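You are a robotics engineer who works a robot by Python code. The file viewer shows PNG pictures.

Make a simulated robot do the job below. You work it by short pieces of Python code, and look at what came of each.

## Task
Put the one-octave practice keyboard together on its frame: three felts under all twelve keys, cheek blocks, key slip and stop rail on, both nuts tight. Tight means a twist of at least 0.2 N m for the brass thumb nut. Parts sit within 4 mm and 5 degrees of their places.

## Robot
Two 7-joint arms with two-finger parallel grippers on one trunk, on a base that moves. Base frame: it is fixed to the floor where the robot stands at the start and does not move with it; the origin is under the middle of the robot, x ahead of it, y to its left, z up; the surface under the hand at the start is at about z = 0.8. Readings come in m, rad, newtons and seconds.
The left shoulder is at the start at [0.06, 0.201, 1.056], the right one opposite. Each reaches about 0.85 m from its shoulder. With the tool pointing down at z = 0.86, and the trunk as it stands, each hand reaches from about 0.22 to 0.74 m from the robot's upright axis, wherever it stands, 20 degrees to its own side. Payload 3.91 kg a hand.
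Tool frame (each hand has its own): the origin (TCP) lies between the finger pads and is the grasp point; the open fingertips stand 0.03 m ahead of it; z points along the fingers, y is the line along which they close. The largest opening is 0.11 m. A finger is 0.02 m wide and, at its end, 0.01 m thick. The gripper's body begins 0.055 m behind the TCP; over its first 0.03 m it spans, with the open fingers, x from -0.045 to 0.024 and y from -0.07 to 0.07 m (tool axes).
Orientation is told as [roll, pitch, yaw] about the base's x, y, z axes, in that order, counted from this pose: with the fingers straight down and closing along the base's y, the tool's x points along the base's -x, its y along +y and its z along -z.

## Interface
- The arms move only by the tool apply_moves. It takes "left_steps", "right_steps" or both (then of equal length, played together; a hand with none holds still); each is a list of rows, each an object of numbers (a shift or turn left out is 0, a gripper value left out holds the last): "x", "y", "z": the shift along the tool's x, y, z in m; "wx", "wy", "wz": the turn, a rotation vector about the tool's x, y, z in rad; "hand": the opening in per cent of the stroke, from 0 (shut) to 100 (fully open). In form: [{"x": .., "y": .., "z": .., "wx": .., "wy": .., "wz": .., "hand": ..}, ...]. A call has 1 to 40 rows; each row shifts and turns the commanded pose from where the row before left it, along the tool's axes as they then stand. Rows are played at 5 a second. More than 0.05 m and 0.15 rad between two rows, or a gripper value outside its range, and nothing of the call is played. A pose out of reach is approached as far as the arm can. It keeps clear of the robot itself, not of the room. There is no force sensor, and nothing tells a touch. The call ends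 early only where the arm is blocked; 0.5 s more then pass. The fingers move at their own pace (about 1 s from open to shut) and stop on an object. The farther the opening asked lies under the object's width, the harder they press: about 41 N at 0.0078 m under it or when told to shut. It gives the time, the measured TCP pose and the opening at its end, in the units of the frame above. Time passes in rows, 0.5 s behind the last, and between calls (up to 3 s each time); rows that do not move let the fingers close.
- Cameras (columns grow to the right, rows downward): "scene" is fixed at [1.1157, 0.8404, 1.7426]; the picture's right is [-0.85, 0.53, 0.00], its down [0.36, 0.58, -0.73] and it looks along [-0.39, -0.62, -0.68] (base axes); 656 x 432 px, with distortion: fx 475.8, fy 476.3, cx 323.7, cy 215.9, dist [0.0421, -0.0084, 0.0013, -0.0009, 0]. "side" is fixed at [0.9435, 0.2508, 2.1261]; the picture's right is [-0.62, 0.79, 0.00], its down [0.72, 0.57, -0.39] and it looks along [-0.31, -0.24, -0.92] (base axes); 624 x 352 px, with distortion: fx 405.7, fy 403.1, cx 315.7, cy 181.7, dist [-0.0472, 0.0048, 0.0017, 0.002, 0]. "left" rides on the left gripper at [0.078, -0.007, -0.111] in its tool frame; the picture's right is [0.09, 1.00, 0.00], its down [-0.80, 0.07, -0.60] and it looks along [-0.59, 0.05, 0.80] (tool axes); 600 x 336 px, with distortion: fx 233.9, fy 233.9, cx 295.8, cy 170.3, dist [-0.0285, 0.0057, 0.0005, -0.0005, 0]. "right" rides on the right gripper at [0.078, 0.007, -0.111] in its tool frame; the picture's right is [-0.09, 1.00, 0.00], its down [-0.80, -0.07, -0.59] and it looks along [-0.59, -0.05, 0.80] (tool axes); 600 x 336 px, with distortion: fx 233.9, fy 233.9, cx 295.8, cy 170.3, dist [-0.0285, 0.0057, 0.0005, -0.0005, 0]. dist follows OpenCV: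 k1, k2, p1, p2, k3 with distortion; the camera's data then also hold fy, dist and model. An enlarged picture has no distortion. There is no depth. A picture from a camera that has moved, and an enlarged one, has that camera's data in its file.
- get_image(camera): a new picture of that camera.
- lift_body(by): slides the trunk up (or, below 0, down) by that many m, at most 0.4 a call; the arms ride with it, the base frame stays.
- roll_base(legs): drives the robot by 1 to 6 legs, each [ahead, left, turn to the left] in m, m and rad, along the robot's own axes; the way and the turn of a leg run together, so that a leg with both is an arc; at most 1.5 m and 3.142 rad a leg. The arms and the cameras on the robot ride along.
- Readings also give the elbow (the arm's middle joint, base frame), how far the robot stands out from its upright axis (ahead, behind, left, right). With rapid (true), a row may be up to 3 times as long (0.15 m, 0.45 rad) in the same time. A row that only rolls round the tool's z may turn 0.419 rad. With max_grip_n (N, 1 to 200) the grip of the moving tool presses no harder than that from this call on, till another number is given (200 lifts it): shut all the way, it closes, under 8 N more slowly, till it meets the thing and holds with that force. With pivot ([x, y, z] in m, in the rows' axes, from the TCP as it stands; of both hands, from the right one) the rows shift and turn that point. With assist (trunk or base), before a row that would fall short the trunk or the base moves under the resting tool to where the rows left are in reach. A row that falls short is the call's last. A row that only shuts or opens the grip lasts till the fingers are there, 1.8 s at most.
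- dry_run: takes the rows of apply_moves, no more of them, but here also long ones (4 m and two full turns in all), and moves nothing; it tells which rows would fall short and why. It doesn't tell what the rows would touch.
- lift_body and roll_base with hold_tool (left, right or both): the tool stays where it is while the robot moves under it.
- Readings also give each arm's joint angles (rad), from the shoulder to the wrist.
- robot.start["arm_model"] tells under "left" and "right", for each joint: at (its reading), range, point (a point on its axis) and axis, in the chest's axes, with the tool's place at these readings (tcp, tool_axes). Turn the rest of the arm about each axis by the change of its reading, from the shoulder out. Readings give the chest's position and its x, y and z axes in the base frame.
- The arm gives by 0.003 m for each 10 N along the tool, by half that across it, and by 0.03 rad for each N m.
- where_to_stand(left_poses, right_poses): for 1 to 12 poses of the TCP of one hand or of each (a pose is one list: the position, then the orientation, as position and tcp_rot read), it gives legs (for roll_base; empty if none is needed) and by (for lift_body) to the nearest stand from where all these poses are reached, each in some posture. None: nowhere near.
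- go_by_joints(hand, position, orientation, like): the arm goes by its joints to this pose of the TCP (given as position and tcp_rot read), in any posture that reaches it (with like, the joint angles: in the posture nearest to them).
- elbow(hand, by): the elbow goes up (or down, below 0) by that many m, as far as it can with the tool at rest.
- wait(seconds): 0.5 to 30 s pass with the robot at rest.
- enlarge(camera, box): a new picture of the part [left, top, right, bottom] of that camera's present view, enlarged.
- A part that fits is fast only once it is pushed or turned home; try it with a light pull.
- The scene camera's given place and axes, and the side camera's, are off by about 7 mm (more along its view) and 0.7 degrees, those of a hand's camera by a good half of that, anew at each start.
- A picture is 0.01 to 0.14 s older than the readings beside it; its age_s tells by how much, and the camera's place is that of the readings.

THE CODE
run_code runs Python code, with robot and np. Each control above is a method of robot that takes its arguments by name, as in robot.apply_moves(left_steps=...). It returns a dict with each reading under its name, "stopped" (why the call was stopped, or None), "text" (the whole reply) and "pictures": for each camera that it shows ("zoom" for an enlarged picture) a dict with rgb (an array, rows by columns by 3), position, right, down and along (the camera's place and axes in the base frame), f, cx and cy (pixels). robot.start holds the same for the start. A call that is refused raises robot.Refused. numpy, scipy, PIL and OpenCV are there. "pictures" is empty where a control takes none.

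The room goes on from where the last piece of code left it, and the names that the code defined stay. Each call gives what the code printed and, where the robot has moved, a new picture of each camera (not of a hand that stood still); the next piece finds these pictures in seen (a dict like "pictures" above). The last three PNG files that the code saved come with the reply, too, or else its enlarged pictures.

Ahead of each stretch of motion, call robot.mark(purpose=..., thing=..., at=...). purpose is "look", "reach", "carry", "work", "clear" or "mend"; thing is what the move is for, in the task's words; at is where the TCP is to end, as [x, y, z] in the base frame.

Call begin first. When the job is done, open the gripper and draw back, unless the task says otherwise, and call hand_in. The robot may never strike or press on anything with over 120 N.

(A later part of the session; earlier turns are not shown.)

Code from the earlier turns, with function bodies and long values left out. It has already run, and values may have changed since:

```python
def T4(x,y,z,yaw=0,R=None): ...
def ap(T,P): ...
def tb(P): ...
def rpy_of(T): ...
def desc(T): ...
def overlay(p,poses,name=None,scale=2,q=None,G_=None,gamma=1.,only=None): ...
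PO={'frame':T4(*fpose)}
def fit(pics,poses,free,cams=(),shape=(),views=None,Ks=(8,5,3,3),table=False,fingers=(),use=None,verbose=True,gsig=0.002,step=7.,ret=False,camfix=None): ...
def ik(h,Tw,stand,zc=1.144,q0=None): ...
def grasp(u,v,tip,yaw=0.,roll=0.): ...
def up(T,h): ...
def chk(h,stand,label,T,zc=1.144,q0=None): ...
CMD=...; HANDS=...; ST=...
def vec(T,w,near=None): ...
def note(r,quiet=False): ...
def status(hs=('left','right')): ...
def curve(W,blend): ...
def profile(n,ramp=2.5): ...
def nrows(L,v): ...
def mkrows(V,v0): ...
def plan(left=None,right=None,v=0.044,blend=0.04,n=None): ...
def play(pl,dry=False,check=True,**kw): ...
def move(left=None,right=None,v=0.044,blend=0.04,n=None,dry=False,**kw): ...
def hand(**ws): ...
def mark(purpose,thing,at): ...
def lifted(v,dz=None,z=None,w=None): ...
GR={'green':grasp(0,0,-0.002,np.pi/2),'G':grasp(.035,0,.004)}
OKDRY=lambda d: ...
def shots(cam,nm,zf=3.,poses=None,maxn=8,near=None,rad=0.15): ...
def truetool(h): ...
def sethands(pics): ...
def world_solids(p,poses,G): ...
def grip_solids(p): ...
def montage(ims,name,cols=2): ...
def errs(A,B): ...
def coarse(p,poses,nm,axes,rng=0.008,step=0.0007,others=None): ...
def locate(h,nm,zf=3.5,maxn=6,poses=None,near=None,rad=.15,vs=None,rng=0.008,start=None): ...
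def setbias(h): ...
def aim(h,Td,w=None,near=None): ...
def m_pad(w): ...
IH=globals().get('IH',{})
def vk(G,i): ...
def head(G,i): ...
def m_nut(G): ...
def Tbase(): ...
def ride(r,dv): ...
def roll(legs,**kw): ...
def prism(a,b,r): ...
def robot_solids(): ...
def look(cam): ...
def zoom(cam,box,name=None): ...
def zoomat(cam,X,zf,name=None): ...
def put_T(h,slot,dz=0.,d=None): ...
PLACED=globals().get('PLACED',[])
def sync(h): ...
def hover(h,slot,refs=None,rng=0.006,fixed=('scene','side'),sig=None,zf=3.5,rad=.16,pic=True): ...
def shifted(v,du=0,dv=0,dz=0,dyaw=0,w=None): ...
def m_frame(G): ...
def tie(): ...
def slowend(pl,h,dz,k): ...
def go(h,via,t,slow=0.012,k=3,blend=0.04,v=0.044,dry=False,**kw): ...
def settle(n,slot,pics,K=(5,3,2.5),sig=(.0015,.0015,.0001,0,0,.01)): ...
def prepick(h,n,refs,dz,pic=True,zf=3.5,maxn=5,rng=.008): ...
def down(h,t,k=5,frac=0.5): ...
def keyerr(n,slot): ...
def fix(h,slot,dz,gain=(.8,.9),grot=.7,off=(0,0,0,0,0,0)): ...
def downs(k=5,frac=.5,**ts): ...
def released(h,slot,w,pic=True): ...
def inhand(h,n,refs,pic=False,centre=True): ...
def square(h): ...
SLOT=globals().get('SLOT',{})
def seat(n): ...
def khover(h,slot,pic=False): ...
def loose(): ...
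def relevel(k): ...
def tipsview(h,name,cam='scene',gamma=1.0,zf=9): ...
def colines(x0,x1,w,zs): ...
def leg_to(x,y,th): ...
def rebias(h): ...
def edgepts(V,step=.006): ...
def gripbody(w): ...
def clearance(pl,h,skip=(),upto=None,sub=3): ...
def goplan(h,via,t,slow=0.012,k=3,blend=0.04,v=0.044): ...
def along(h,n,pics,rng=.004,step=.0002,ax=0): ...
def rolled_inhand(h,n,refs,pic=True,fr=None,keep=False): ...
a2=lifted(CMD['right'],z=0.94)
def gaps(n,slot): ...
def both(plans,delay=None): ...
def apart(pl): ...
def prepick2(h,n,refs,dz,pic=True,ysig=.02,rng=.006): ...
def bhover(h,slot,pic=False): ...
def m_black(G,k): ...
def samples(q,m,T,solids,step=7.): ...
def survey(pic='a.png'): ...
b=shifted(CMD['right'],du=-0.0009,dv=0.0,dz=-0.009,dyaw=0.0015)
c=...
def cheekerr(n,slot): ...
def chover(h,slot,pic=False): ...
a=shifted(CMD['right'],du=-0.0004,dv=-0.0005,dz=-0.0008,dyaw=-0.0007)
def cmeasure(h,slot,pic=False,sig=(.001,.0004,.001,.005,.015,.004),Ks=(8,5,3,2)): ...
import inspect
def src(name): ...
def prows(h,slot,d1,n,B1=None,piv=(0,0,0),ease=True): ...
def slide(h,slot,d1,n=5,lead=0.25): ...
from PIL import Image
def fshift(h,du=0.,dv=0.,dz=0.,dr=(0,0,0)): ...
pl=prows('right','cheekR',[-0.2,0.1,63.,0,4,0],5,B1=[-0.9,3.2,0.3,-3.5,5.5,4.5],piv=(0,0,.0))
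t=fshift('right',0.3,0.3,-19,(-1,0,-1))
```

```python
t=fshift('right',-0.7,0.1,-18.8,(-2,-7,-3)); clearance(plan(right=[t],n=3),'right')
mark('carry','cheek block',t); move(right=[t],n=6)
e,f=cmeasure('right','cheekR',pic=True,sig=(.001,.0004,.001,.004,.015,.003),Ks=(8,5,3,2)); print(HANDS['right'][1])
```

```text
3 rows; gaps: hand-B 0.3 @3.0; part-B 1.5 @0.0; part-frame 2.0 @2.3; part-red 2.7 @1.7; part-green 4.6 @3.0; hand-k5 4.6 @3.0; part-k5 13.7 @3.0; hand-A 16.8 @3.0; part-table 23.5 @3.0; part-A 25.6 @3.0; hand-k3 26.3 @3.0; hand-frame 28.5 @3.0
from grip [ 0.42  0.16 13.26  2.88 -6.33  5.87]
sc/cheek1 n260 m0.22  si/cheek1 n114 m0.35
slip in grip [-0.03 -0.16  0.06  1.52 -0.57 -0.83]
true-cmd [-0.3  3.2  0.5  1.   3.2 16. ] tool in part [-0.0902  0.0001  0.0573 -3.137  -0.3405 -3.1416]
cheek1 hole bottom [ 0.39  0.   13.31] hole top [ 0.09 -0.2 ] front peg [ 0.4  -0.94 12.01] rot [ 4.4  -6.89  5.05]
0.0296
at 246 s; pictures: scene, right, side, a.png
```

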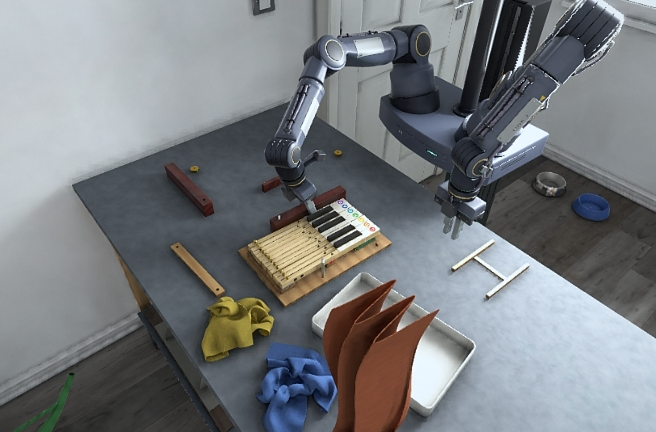

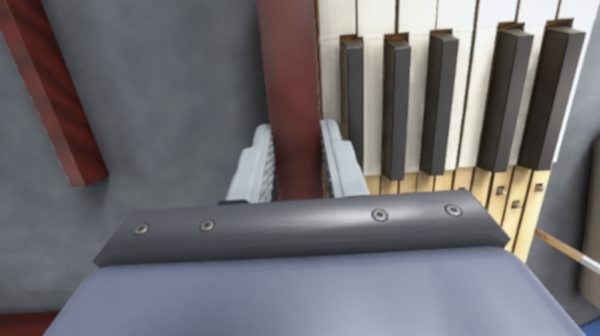

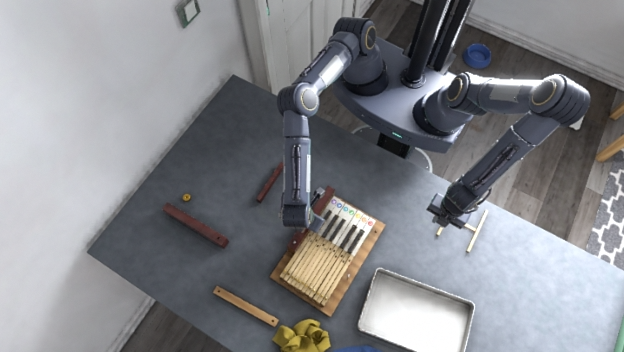

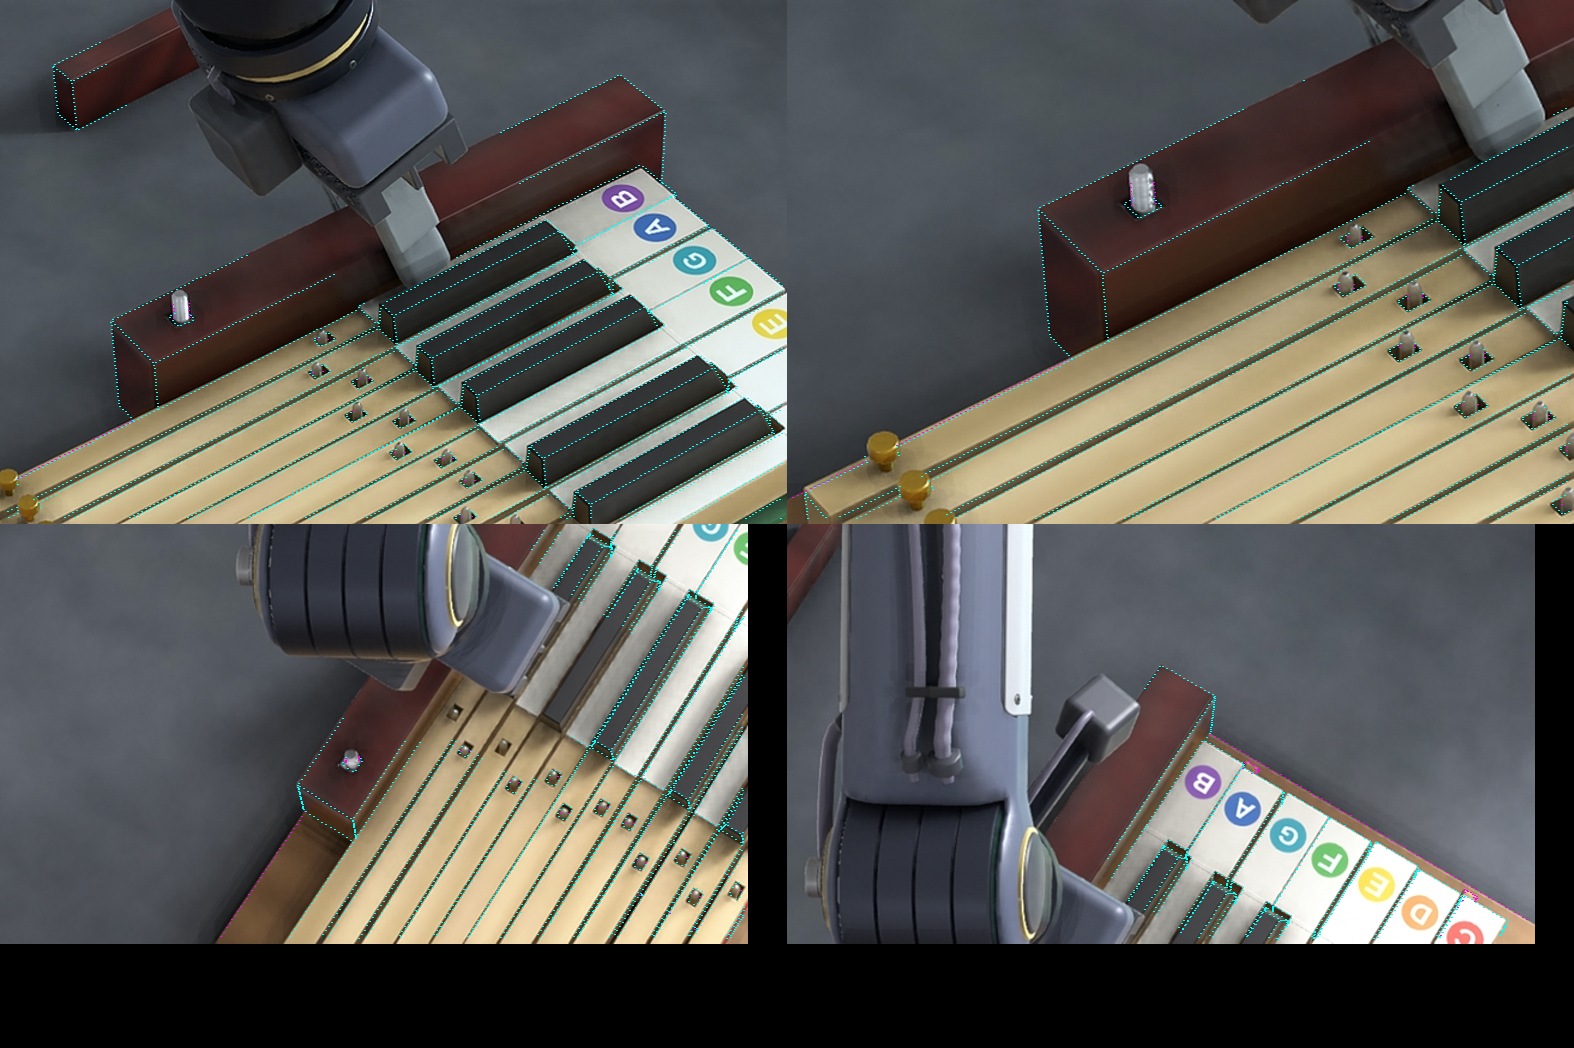

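```python
t=fshift('right',-0.5,0.45,-2.6,(0,-5,-5)); clearance(plan(right=[t],n=3),'right')
mark('carry','cheek block',t); down('right',t,k=3,frac=0.3)
e,f=cmeasure('right','cheekR',pic=False,sig=(.001,.0004,.001,.004,.015,.003),Ks=(8,5,3,2)); print(HANDS['right'][1])
Image.new('RGB',(8,8)).save('a.png')
```

```text
3 rows; gaps: hand-B -2.4 @3.0; part-B 1.7 @0.0; part-frame 1.9 @3.0; hand-k5 2.0 @3.0; part-green 2.2 @3.0; part-red 2.7 @3.0; hand-A 14.1 @3.0; part-k5 14.2 @3.0; part-table 19.6 @3.0; part-A 25.1 @3.0; hand-k3 25.9 @3.0; hand-frame 28.3 @3.0
from grip [-0.55 -0.18 11.57  3.22 -9.61 -5.35]
sc/cheek1 n249 m0.21  si/cheek1 n110 m0.38
slip in grip [-0.02 -0.02 -0.39 -0.09  1.06  0.28]
true-cmd [-0.9  3.5  1.1 -0.2  5.5 10.2] tool in part [-0.0902  0.0002  0.0576 -3.1371 -0.3394  3.1414]
cheek1 hole bottom [-0.57 -0.2  11.18] hole top [-0.95 -0.34] front peg [-0.56  0.76  9.57] rot [ 3.13 -8.55 -5.07]
0.0296
at 247 s; pictures: scene, side, a.png
```

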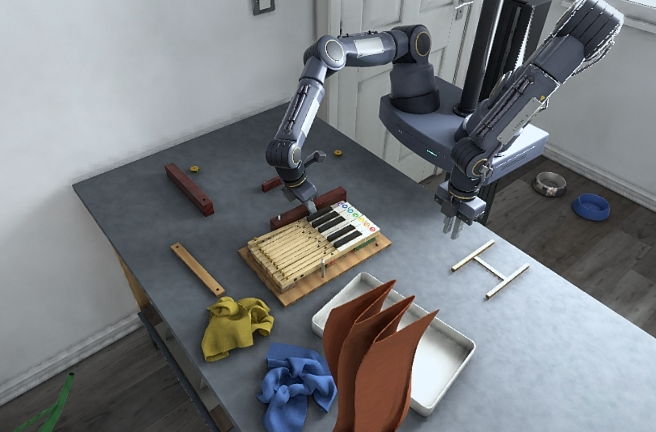

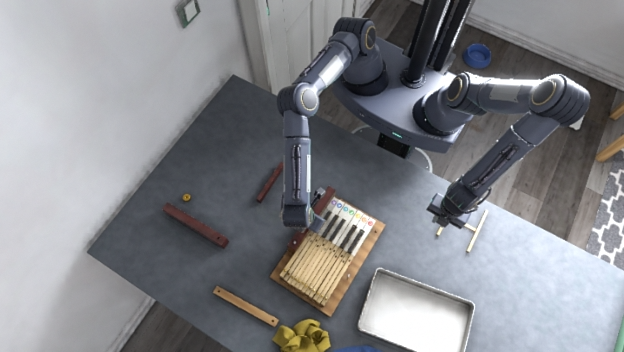

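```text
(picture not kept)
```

```python
mark('clear','cheek block',CMD['right']); hand(right=0.033); nm=IH.pop('right')[0]
S=PO['frame']@seat('cheekR')
def cseated(n,slot,pic=True):
    S=PO['frame']@seat(slot); PO[n]=S.copy()
    T=[zoomat('scene',ap(S,[-.1,0,.03]),6),zoomat('scene',ap(S,[-.01,0,.04]),9),zoomat('side',ap(S,[-.02,0,.04]),6),zoomat('side',ap(S,[-.2,0,.04]),6)]
    fit(T,PO,{n:[.001,.0006,.003,.005,.02,.005]},Ks=(12,8,5,3,2),use=[n])
    if pic: montage([overlay(p,PO,scale=1.2) for p in T],'a.png')
    return cheekerr(n,slot)
cseated('cheek1','cheekR'); print(HANDS['right'][1])
```

```text
sc/cheek1 n251 m0.26  si/cheek1 n106 m0.30
cheek1 hole bottom [-0.4   0.33  0.97] hole top [-0.26  0.28] front peg [-0.4   0.54  1.53] rot [ 0.97  2.99 -1.13]
0.0332
at 248 s; pictures: scene, right, side, a.png
```

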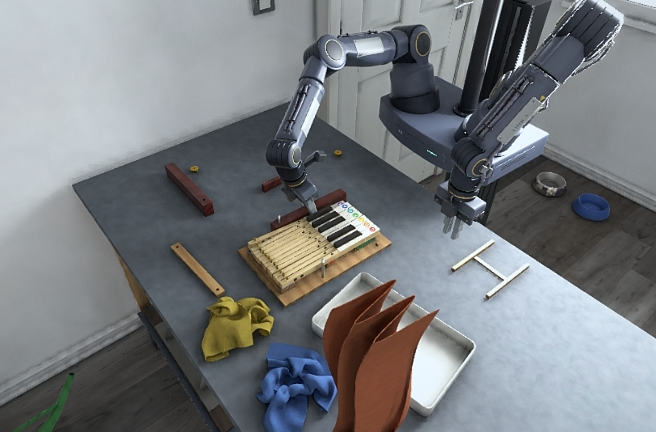

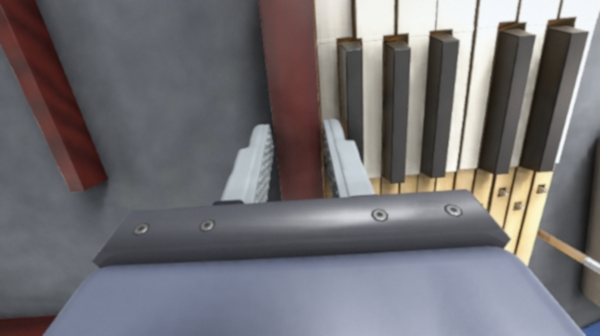

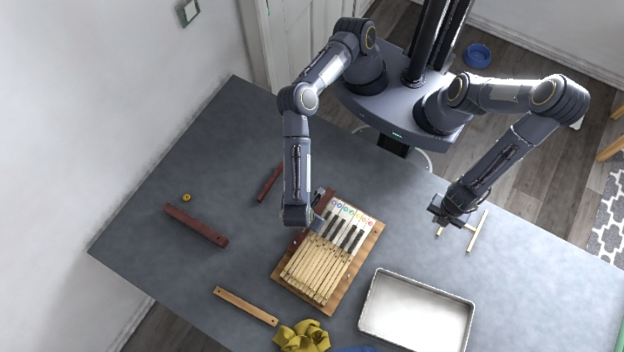

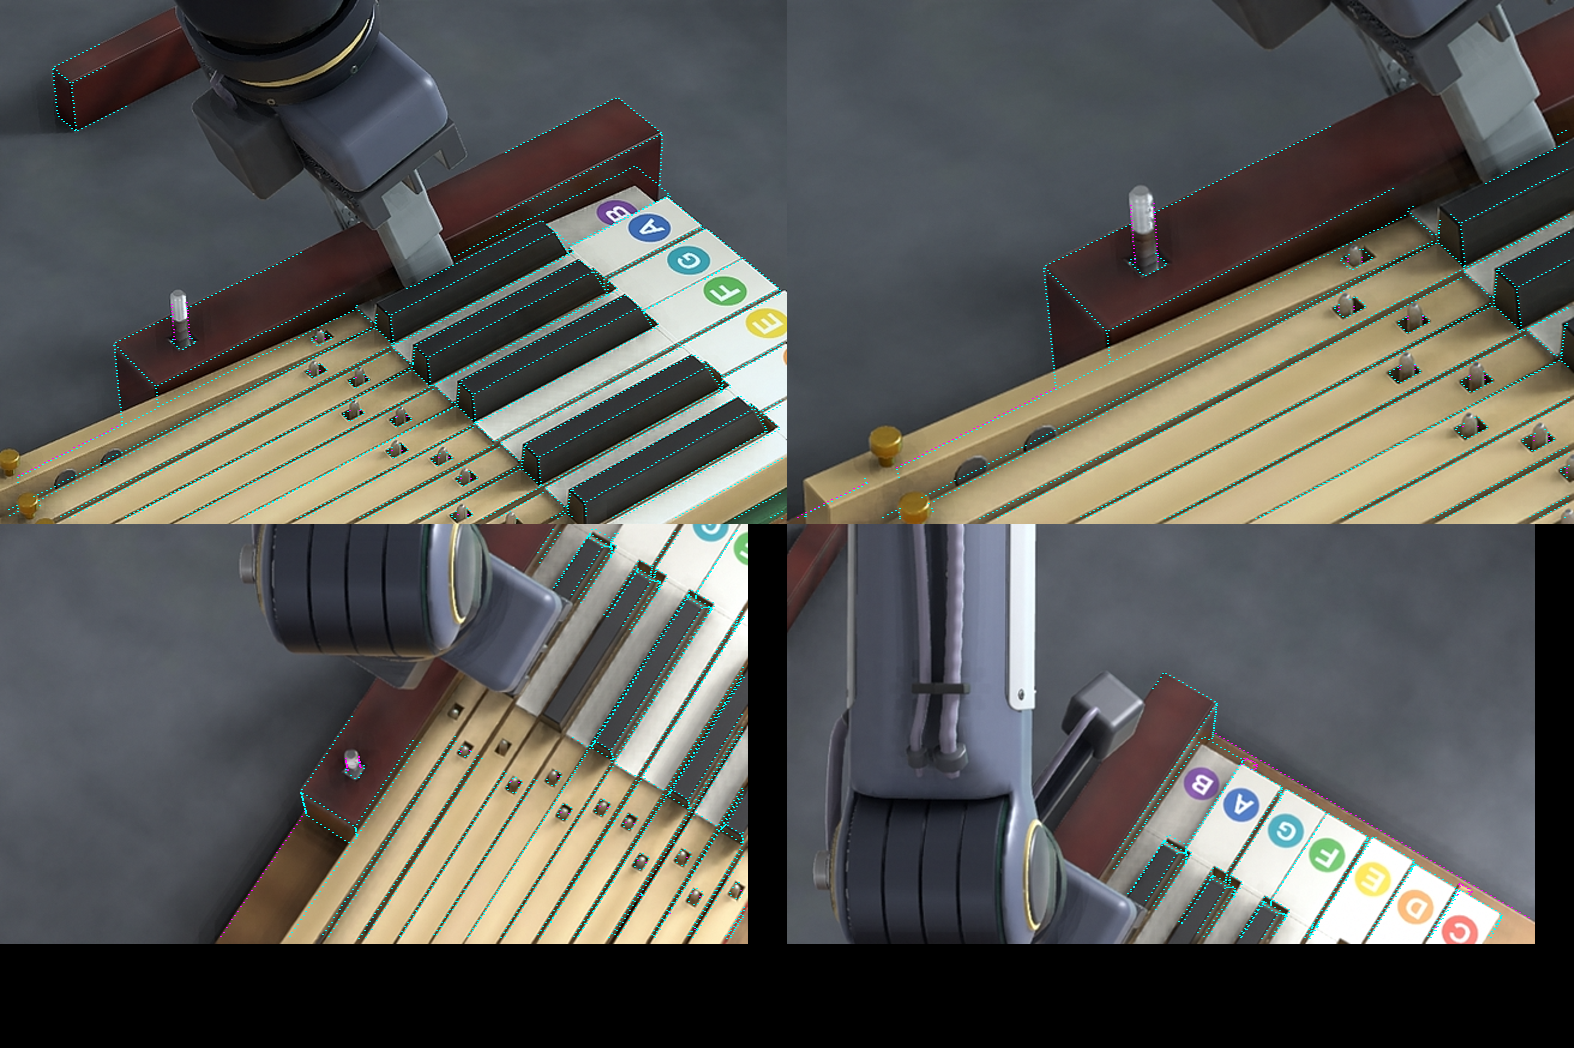

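```python
PLACED.append('cheek1'); SLOT['cheek1']='cheekR'
for n in ['chk','tb','leg_to','roll','prepick2','square','chover','rolled_inhand','apart']:
    s=src(n); print('#',s[0] if s else None); print(s[1] if s else n+' none')
```

```text
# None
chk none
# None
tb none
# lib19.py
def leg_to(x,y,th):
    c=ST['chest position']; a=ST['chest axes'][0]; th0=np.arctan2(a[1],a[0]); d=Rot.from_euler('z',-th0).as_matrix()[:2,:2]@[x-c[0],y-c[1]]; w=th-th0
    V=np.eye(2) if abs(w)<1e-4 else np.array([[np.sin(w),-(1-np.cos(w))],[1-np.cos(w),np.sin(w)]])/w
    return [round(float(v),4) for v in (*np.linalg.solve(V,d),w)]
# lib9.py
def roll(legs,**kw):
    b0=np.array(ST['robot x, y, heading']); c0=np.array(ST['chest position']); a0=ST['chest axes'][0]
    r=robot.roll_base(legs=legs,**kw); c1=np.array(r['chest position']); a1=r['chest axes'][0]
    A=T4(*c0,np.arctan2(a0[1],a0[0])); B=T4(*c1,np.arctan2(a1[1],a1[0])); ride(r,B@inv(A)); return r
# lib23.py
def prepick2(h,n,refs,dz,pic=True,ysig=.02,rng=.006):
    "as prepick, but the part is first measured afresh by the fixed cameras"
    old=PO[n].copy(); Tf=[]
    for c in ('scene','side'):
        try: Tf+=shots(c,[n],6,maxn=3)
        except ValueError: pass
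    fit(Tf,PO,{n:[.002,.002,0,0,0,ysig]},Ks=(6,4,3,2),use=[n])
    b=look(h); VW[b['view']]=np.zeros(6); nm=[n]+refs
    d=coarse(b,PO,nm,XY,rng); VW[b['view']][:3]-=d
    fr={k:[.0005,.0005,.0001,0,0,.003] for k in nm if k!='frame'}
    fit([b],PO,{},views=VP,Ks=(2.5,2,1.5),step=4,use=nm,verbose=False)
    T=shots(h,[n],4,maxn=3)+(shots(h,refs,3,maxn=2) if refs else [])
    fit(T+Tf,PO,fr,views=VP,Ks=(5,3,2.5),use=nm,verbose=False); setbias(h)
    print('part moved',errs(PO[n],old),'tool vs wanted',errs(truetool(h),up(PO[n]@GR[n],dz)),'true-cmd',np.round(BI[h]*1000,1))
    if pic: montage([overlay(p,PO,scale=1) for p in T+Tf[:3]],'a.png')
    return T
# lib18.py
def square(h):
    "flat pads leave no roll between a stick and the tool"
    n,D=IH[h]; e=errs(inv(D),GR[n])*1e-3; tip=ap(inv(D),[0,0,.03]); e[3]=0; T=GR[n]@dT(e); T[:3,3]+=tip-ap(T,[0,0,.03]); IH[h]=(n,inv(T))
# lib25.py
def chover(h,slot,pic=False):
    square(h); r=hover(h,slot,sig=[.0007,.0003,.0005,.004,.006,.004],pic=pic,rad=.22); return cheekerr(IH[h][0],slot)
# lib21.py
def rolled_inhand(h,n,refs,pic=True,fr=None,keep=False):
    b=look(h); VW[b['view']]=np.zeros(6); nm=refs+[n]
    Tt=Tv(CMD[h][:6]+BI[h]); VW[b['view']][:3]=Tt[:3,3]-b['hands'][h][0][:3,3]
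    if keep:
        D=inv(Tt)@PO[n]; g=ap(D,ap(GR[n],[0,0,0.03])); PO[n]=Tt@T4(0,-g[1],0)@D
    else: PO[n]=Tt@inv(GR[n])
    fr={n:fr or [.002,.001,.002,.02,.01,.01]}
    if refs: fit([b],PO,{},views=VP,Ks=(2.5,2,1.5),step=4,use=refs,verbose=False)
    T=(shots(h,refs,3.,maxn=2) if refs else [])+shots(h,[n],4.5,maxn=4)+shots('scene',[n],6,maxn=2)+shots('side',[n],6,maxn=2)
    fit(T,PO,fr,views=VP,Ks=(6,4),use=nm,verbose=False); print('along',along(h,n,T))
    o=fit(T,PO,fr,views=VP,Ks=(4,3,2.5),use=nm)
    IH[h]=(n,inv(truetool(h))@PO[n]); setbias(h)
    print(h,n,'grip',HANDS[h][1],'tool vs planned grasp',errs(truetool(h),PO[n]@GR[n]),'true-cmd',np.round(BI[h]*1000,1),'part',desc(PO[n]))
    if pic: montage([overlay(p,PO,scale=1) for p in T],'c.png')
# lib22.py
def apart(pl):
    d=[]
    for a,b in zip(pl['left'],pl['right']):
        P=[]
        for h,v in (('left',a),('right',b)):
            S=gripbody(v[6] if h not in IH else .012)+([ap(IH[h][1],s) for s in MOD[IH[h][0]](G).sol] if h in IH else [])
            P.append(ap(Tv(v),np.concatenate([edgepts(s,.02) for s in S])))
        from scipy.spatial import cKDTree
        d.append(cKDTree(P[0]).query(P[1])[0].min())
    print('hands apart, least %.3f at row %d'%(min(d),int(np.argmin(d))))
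at 248 s; pictures: none, as the robot has not moved
```

```python
import dis
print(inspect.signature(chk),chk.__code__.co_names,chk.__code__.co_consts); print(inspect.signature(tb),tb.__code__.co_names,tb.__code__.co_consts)
print({k:v for k,v in ST.items() if k not in ('text','pictures')})
for k in GR: 
    if k in ('cheek2','slip','rail','nut1','nut2'): print(k,desc(GR[k]))
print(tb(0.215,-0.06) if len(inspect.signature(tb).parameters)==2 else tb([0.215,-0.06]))
```

```text
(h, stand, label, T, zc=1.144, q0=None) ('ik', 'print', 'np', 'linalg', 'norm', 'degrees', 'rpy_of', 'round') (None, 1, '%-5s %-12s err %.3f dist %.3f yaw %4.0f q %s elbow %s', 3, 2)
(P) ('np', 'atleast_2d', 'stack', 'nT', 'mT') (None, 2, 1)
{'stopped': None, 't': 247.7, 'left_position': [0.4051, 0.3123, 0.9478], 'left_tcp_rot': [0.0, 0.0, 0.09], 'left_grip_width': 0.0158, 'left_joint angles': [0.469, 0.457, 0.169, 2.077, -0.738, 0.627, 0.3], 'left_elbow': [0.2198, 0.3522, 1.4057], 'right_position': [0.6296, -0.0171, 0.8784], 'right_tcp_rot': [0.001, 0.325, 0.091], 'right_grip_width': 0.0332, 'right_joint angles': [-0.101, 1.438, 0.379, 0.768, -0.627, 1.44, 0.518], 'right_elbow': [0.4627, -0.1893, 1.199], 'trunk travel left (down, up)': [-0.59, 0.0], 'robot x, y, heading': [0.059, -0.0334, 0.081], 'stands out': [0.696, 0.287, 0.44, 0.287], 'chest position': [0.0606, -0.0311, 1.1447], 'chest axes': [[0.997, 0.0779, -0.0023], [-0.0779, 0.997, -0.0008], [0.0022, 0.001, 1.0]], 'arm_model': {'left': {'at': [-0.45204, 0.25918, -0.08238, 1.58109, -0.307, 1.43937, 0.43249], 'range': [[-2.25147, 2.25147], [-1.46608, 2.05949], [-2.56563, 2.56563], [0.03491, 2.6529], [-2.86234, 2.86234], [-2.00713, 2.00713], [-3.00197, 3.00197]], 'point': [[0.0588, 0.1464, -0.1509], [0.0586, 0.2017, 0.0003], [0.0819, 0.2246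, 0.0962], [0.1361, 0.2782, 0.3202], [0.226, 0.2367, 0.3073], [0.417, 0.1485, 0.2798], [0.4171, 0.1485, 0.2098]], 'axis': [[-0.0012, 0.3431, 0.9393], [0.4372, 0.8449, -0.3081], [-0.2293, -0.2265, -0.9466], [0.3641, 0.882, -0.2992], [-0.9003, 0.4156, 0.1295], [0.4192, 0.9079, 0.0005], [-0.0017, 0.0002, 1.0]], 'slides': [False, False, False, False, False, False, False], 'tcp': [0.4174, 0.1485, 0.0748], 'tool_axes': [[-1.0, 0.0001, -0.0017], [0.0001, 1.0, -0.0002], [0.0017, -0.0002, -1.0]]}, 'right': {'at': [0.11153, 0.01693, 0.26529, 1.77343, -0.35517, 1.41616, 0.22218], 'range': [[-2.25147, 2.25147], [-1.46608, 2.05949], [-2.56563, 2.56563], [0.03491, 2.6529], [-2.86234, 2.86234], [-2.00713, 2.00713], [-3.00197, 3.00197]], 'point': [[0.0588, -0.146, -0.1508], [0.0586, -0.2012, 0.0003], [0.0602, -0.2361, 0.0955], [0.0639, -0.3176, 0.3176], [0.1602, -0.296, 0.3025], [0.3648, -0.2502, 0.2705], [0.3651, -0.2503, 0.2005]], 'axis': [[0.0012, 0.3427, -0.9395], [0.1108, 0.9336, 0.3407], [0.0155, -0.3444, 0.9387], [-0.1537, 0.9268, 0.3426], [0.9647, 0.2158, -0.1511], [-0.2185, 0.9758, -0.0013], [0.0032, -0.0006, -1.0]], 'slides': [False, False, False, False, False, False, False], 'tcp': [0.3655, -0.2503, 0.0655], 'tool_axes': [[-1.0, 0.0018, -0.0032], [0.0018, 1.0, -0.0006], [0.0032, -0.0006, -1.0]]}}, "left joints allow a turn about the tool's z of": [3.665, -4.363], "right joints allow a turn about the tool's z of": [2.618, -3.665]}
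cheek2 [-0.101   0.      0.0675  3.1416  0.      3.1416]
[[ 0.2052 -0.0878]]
at 248 s; pictures: none, as the robot has not moved
```

```python
s=src('ik'); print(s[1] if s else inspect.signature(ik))
F=PO['frame']
GR['cheek2']=grasp(-.065,0,.0375); GR['slip']=grasp(0,0,.023,np.pi/2); GR['rail']=grasp(0,0,.002,np.pi/2); GR['nut1']=GR['nut2']=grasp(0,0,.003)
flip=T4(0,0,0,np.pi)
P={'c2 pick':PO['cheek2']@GR['cheek2'],'c2 put':F@seat('cheekL')@GR['cheek2'],'c2 hover':up(F@seat('cheekL')@GR['cheek2'],.08),
   'slip pick':PO['slip']@GR['slip'],'slip put':F@seat('slip')@GR['slip'],'rail pick':PO['rail']@GR['rail'],'rail put':F@seat('rail')@GR['rail'],
   'nut1':PO['nut1']@GR['nut1'],'nut2':PO['nut2']@GR['nut2'],'nutR':F@seat('nutR')@GR['nut1'],'nutL':F@seat('nutL')@GR['nut1']}
for k,T in P.items(): print(k,np.round(T[:3,3],3),round(np.degrees(rpy_of(T)[2])))
def sh(stand,h='right'):
    x,y,th=stand; c,s=np.cos(th),np.sin(th); o=(0.0586,-0.2012 if h=='right' else .2012); return np.array([x+c*o[0]-s*o[1],y+s*o[0]+c*o[1]])
for st in [(0.15,-0.1,20),(0.17,-0.1,20),(0.19,-0.06,25),(0.2,-0.04,30),(0.215,-0.06,35),(0.2,0.0,30),(0.2,0.04,35),(0.18,0.05,30),(0.17,0.1,35)]:
    S=sh((st[0],st[1],np.radians(st[2]))); print(st,np.round(tb(st[:2])[0],3),' '.join('%s %.2f'%(k,np.linalg.norm(T[:2,3]-S)) for k,T in P.items() if 'hover' not in k))
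```

```text
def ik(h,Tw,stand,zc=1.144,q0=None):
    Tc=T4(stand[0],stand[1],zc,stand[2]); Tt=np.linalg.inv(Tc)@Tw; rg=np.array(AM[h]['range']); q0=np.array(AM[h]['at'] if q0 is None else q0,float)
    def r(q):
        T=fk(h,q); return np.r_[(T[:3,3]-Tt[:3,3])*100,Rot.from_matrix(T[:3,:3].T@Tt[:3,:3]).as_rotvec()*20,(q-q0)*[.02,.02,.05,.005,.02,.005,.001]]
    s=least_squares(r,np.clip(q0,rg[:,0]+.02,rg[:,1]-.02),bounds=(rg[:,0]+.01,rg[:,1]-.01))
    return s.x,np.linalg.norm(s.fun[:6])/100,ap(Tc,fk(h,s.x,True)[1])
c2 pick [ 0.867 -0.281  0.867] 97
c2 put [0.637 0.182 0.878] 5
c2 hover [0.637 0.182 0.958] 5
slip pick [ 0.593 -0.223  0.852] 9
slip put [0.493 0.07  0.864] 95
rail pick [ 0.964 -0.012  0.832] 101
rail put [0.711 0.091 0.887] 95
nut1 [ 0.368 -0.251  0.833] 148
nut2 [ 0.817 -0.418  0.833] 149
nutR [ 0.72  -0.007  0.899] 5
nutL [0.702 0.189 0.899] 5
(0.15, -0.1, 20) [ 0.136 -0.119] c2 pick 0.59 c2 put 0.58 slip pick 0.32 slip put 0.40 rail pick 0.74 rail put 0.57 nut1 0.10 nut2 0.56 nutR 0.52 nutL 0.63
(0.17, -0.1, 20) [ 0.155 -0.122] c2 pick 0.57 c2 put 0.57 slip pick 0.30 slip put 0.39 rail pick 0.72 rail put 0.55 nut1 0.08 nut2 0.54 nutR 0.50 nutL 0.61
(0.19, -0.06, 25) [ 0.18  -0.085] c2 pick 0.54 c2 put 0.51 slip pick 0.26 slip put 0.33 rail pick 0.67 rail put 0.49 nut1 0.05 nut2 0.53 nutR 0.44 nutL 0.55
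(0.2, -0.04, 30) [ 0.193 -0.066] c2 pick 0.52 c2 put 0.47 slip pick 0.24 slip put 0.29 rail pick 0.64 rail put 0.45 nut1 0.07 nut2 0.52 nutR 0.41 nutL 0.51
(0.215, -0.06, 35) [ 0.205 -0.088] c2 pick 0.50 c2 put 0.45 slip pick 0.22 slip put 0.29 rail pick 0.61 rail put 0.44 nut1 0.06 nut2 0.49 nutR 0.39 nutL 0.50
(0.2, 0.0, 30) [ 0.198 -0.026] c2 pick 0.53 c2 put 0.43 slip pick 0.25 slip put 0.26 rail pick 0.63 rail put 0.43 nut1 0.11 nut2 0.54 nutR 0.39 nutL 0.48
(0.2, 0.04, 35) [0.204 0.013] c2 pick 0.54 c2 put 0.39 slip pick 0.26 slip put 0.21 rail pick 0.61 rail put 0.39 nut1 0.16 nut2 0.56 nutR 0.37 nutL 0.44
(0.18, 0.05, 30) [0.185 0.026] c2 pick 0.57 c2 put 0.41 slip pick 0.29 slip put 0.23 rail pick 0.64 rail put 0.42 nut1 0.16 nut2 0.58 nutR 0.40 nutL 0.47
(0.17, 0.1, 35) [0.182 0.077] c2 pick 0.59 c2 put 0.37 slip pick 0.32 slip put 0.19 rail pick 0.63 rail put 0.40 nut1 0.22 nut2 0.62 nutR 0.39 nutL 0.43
at 248 s; pictures: none, as the robot has not moved
```

```python
s=src('ride'); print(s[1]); s=src('note'); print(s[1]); s=src('sync'); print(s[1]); s=src('setbias'); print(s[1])
c=CMD['right']; a=lifted(c,0.03); b=np.array([0.725,-0.185,0.955,0,0,1.05,0.05]); a2=a+(b-a)*0.25; a2[2]=0.94
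pl=plan(right=[a,a2,b],blend=0.02); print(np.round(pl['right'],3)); play(pl,dry=True); clearance(pl,'right')
S4=(0.18,-0.08,np.radians(22))
for k in ('c2 pick','c2 hover','c2 put','slip pick','slip put'): chk('right',S4,k,P[k])
print(leg_to(*S4),tb(S4[:2]))
```

```text
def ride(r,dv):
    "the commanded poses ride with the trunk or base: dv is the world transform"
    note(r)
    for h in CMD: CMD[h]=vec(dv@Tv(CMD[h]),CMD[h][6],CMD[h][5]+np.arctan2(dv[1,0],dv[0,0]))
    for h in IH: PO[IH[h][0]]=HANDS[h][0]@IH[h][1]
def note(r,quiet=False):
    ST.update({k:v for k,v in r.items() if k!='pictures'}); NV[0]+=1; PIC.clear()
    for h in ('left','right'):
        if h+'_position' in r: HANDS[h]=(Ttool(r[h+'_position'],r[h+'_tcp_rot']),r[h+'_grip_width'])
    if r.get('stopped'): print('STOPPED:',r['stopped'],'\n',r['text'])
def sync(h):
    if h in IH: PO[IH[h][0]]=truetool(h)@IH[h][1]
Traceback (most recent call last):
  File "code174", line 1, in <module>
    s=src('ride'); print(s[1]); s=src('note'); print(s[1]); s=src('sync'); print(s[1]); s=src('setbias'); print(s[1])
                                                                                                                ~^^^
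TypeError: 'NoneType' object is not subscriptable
at 248 s; pictures: none, as the robot has not moved
```

```python
c=CMD['right']; a=lifted(c,0.03); b=np.array([0.725,-0.185,0.955,0,0,1.05,0.05]); a2=a+(b-a)*0.25; a2[2]=0.94
pl=plan(right=[a,a2,b],blend=0.02); print(np.round(pl['right'],3)); play(pl,dry=True); clearance(pl,'right')
S4=(0.18,-0.08,np.radians(22))
for k in ('c2 pick','c2 hover','c2 put','slip pick','slip put'): chk('right',S4,k,P[k])
print(leg_to(*S4),tb(S4[:2]))
```

```text
[[ 0.63  -0.019  0.89  -0.001  0.325  0.081  0.033]
 [ 0.635 -0.028  0.915 -0.001  0.308  0.133  0.033]
 [ 0.647 -0.048  0.93  -0.001  0.269  0.25   0.033]
 [ 0.658 -0.068  0.941 -0.001  0.23   0.366  0.033]
 [ 0.67  -0.088  0.943 -0.001  0.191  0.482  0.04 ]
 [ 0.681 -0.108  0.946 -0.     0.152  0.599  0.04 ]
 [ 0.692 -0.128  0.948 -0.     0.113  0.715  0.05 ]
 [ 0.704 -0.148  0.95  -0.     0.073  0.831  0.05 ]
 [ 0.715 -0.167  0.953 -0.     0.034  0.948  0.05 ]
 [ 0.722 -0.18   0.954 -0.     0.009  1.022  0.05 ]
 [ 0.725 -0.185  0.955  0.     0.     1.05   0.05 ]]
11 rows; every row is in reach
11 rows; gaps: hand-B -1.8 @0.0; hand-cheek1 1.6 @0.7; hand-k5 2.5 @0.0; hand-A 14.7 @0.0; hand-k3 23.8 @0.0; hand-frame 27.0 @0.0
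right c2 pick      err 0.000 dist 0.558 yaw   97 q [ 0.55  1.05  0.18  1.05 -0.58  0.97 -1.47] elbow [ 0.62 -0.34  1.25]
right c2 hover     err 0.000 dist 0.538 yaw    5 q [-0.38  1.16  0.25  1.19 -0.61  1.08  1.16] elbow [ 0.55 -0.08  1.31]
right c2 put       err 0.000 dist 0.538 yaw    5 q [-0.35  1.31  0.22  1.17 -0.68  0.95  1.19] elbow [ 0.57 -0.06  1.27]
right slip pick    err 0.000 dist 0.284 yaw    9 q [ 0.5   0.73  0.13  2.2  -1.41  0.41  1.18] elbow [ 0.56 -0.34  1.34]
right slip put     err 0.000 dist 0.364 yaw   95 q [-0.4   1.09  0.19  1.93 -1.02  0.56  0.21] elbow [ 0.54 -0.09  1.33]
[0.1054, -0.0752, 0.306] [[ 0.1679 -0.103 ]]
at 248 s; pictures: scene, side
```

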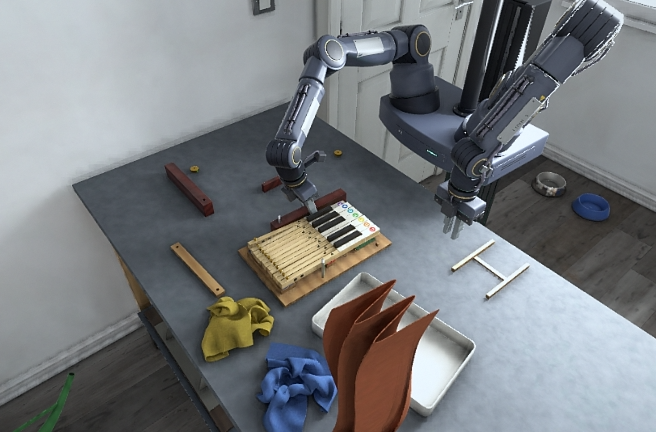

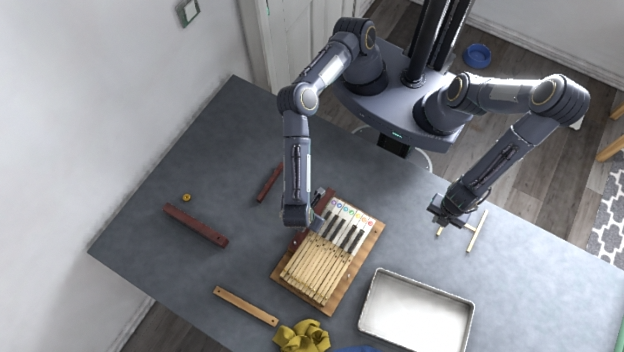

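```python
a=lifted(c,0.045); a2=a+(b-a)*0.25; a2[2]=0.945
pl=plan(right=[a,a2,b],blend=0.015); print(np.round(pl['right'][:3],3))
mark('clear','cheek block',b); play(pl)
cseated('cheek1','cheekR',pic=False)
def rollhold(h,legs):
    keep=CMD[h].copy(); T0=HANDS[h][0].copy(); r=roll(legs,hold_tool=h); CMD[h]=keep
    print('held hand moved',errs(HANDS[h][0],T0),'base',r['robot x, y, heading'],r['chest position']); return r
mark('reach','second cheek block',P['c2 pick'][:3,3])
r=rollhold('right',[leg_to(*S4)]); print(r['text'][:1500])
print(np.round(CMD['right'],4),np.round(vec(HANDS['right'][0],0),4)); Image.new('RGB',(8,8)).save('a.png')
```

```text
[[ 0.63  -0.019  0.891 -0.001  0.325  0.081  0.033]
 [ 0.631 -0.021  0.92  -0.001  0.321  0.093  0.033]
 [ 0.643 -0.042  0.935 -0.001  0.281  0.214  0.033]]
sc/cheek1 n375 m0.28  si/cheek1 n203 m0.52
cheek1 hole bottom [-0.44  0.23  0.77] hole top [-0.27  0.08] front peg [-0.44  0.55  1.48] rot [ 3.43  3.76 -1.72]
held hand moved [-1.67 -3.99 -0.22  4.01 -2.02  8.  ] base [0.1816, -0.0795, 0.376] [0.1835, -0.0774, 1.147]
t: 254.5
left_position: [0.4116, 0.3528, 0.9474]
left_tcp_rot: [0.002, -0.001, 0.386]
left_grip_width: 0.0158
left_joint angles: [0.468, 0.466, 0.166, 2.075, -0.744, 0.62, 0.304]
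left_elbow: [0.2243, 0.3374, 1.4084]
right_position: [0.7283, -0.1819, 0.955]
right_tcp_rot: [0.0, -0.002, 1.052]
right_grip_width: 0.0503
right_joint angles: [0.55, 0.688, 0.469, 1.74, -0.857, 0.901, -0.264]
right_elbow: [0.5511, -0.3585, 1.354]
trunk travel left (down, up): [-0.591, -0.001]
robot x, y, heading: [0.1816, -0.0795, 0.376]
stands out: [0.524, 0.287, 0.439, 0.473]
chest position: [0.1835, -0.0774, 1.147]
chest axes: [[0.9298, 0.368, -0.0018], [-0.368, 0.9298, 0.0], [0.0017, 0.0006, 1.0]]
[ 0.725 -0.185  0.955  0.     0.     1.05   0.05 ] [ 0.7283 -0.1819  0.955  -0.     -0.002   1.052   0.    ]
at 254 s; pictures: scene, right, left, side, a.png
```

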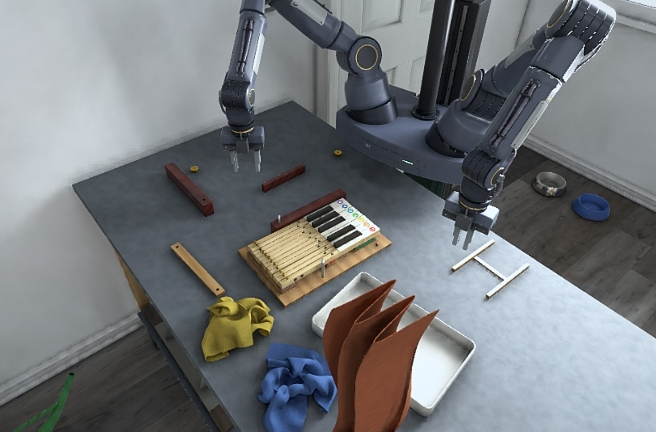

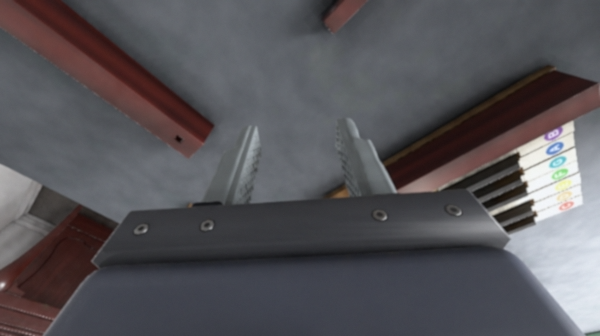

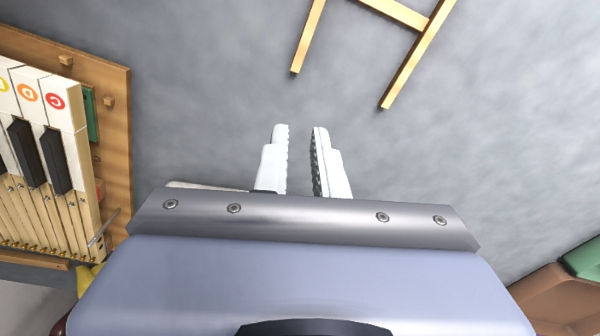

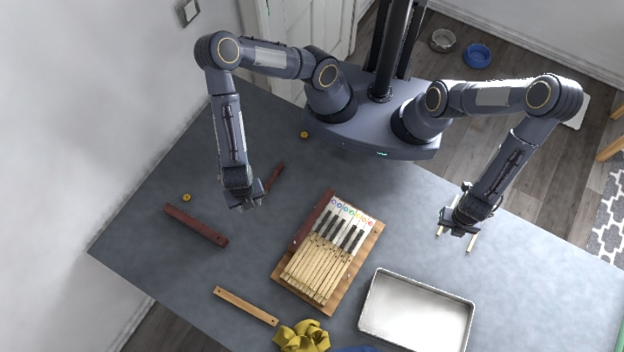

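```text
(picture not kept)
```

```python
rebias('right')
G0=PO['cheek2']@GR['cheek2']; t=aim('right',up(G0,0.022),0.05)
a=CMD['right']+(t-CMD['right'])*0.8; a[2]=0.925
pl=plan(right=[a,t],blend=0.03); play(pl,dry=True); clearance(pl,'right')
mark('reach','second cheek block',G0[:3,3]); play(pl)
T=prepick2('right','cheek2',['nut2'],0.022,ysig=.01)
```

```text
right bias from the reading [ 3.3  3.1  0.  -0.  -2.   2. ]
7 rows; every row is in reach
7 rows; gaps: hand-cheek2 15.0 @7.0
sc/cheek2 n176 m0.28  si/cheek2 n91 m0.47
Traceback (most recent call last):
  File "code177", line 6, in <module>
    T=prepick2('right','cheek2',['nut2'],0.022,ysig=.01)
ValueError: need at least one array to concatenate
at 257 s; pictures: scene, right, side, 2306_zoom.png, 2307_zoom.png, 2308_zoom.png
```

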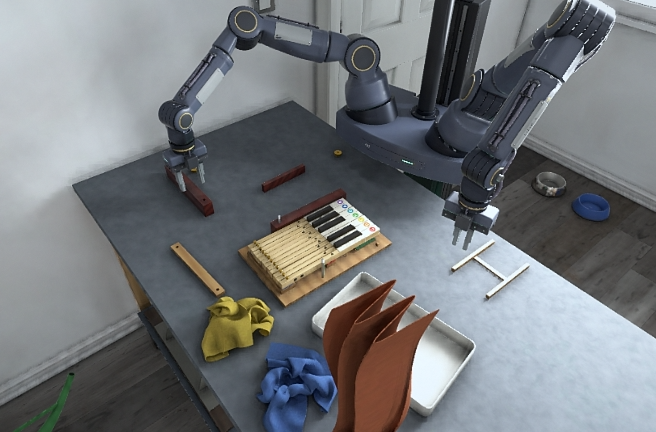

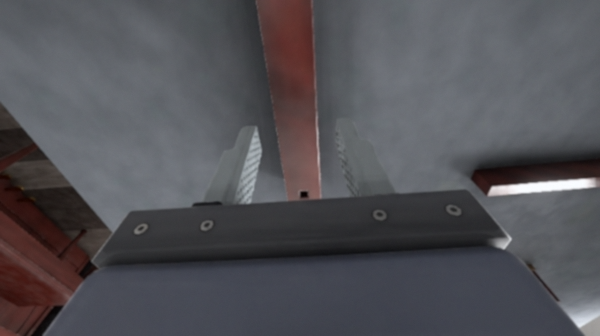

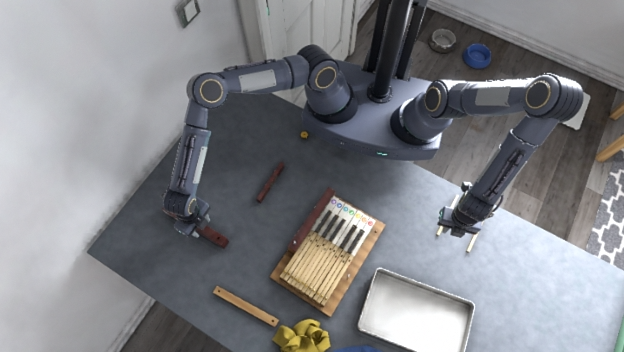

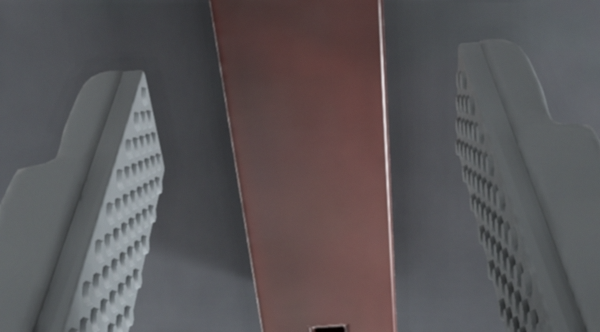

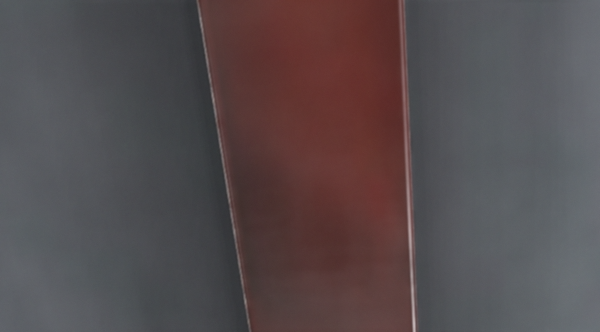

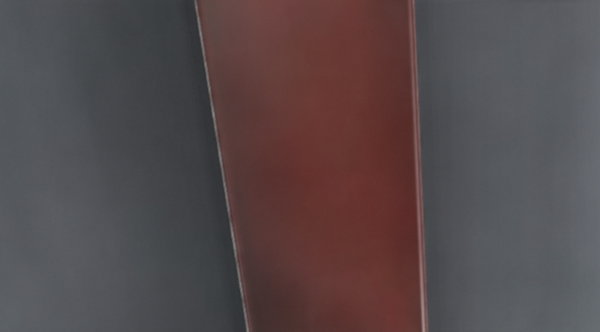

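```python
T=prepick2('right','cheek2',[],0.022,ysig=.005); print(desc(PO['cheek2']))
```

```text
sc/cheek2 n174 m0.29  si/cheek2 n91 m0.50
part moved [ 0.01  0.01 -0.    0.    0.   -0.91] tool vs wanted [ 0.89  0.79 -0.1  -0.45  3.38  4.93] true-cmd [ 2.4  2.   0.1  0.4  1.4 -3.3]
[ 0.8582 -0.2167  0.7994  0.      0.      1.701 ]
at 257 s; pictures: a.png
```

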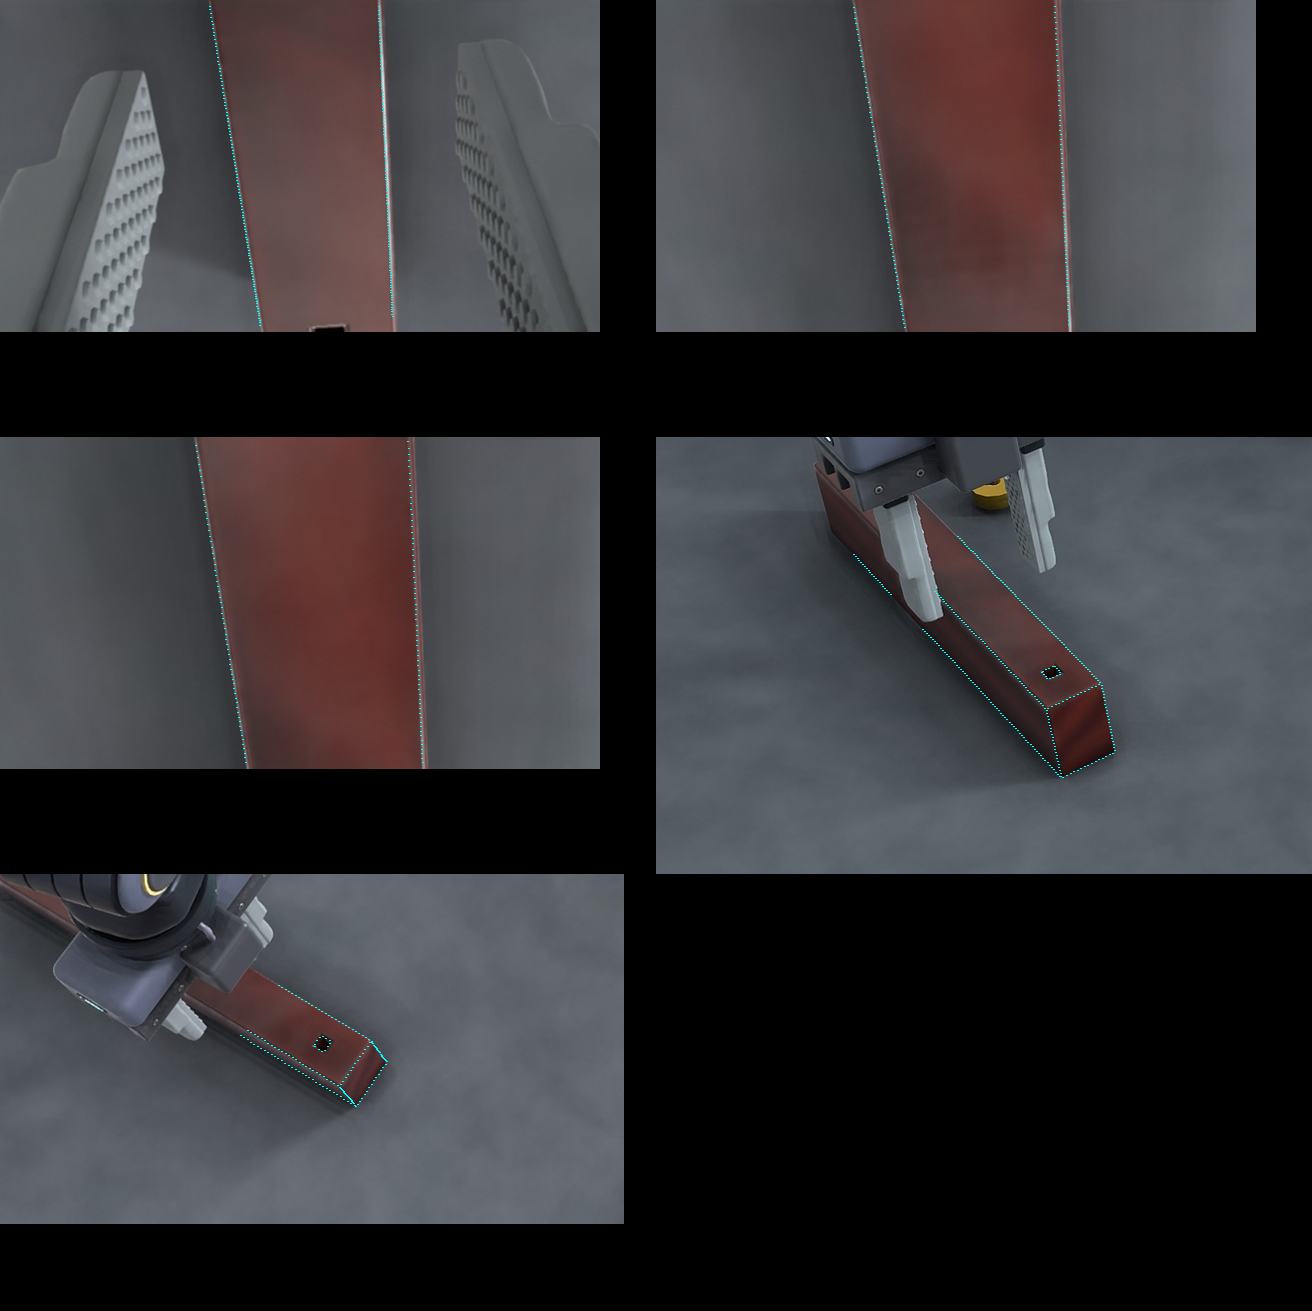

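```python
GR['cheek2']=grasp(-.065,0,.038); G0=PO['cheek2']@GR['cheek2']; t=aim('right',G0,0.04)
mark('reach','second cheek block',G0[:3,3]); down('right',t,k=4,frac=0.6); hand(right=0.,max_grip_n=45)
rolled_inhand('right','cheek2',[],keep=True,fr=[.0007,.001,.0002,.003,.002,.008])
```

```text
along 0.0
ri/cheek2 n209 m0.34  sc/cheek2 n142 m0.39  si/cheek2 n88 m0.67
right cheek2 grip 0.0293 tool vs planned grasp [ 1.02  0.19  0.54 -0.22 -3.85 -2.25] true-cmd [ 3.9  1.3 -0.1  1.8 -0.  -3.8] part [ 0.8599 -0.2165  0.7995  0.0011  0.0025  1.6982]
at 259 s; pictures: scene, right, side, c.png
```

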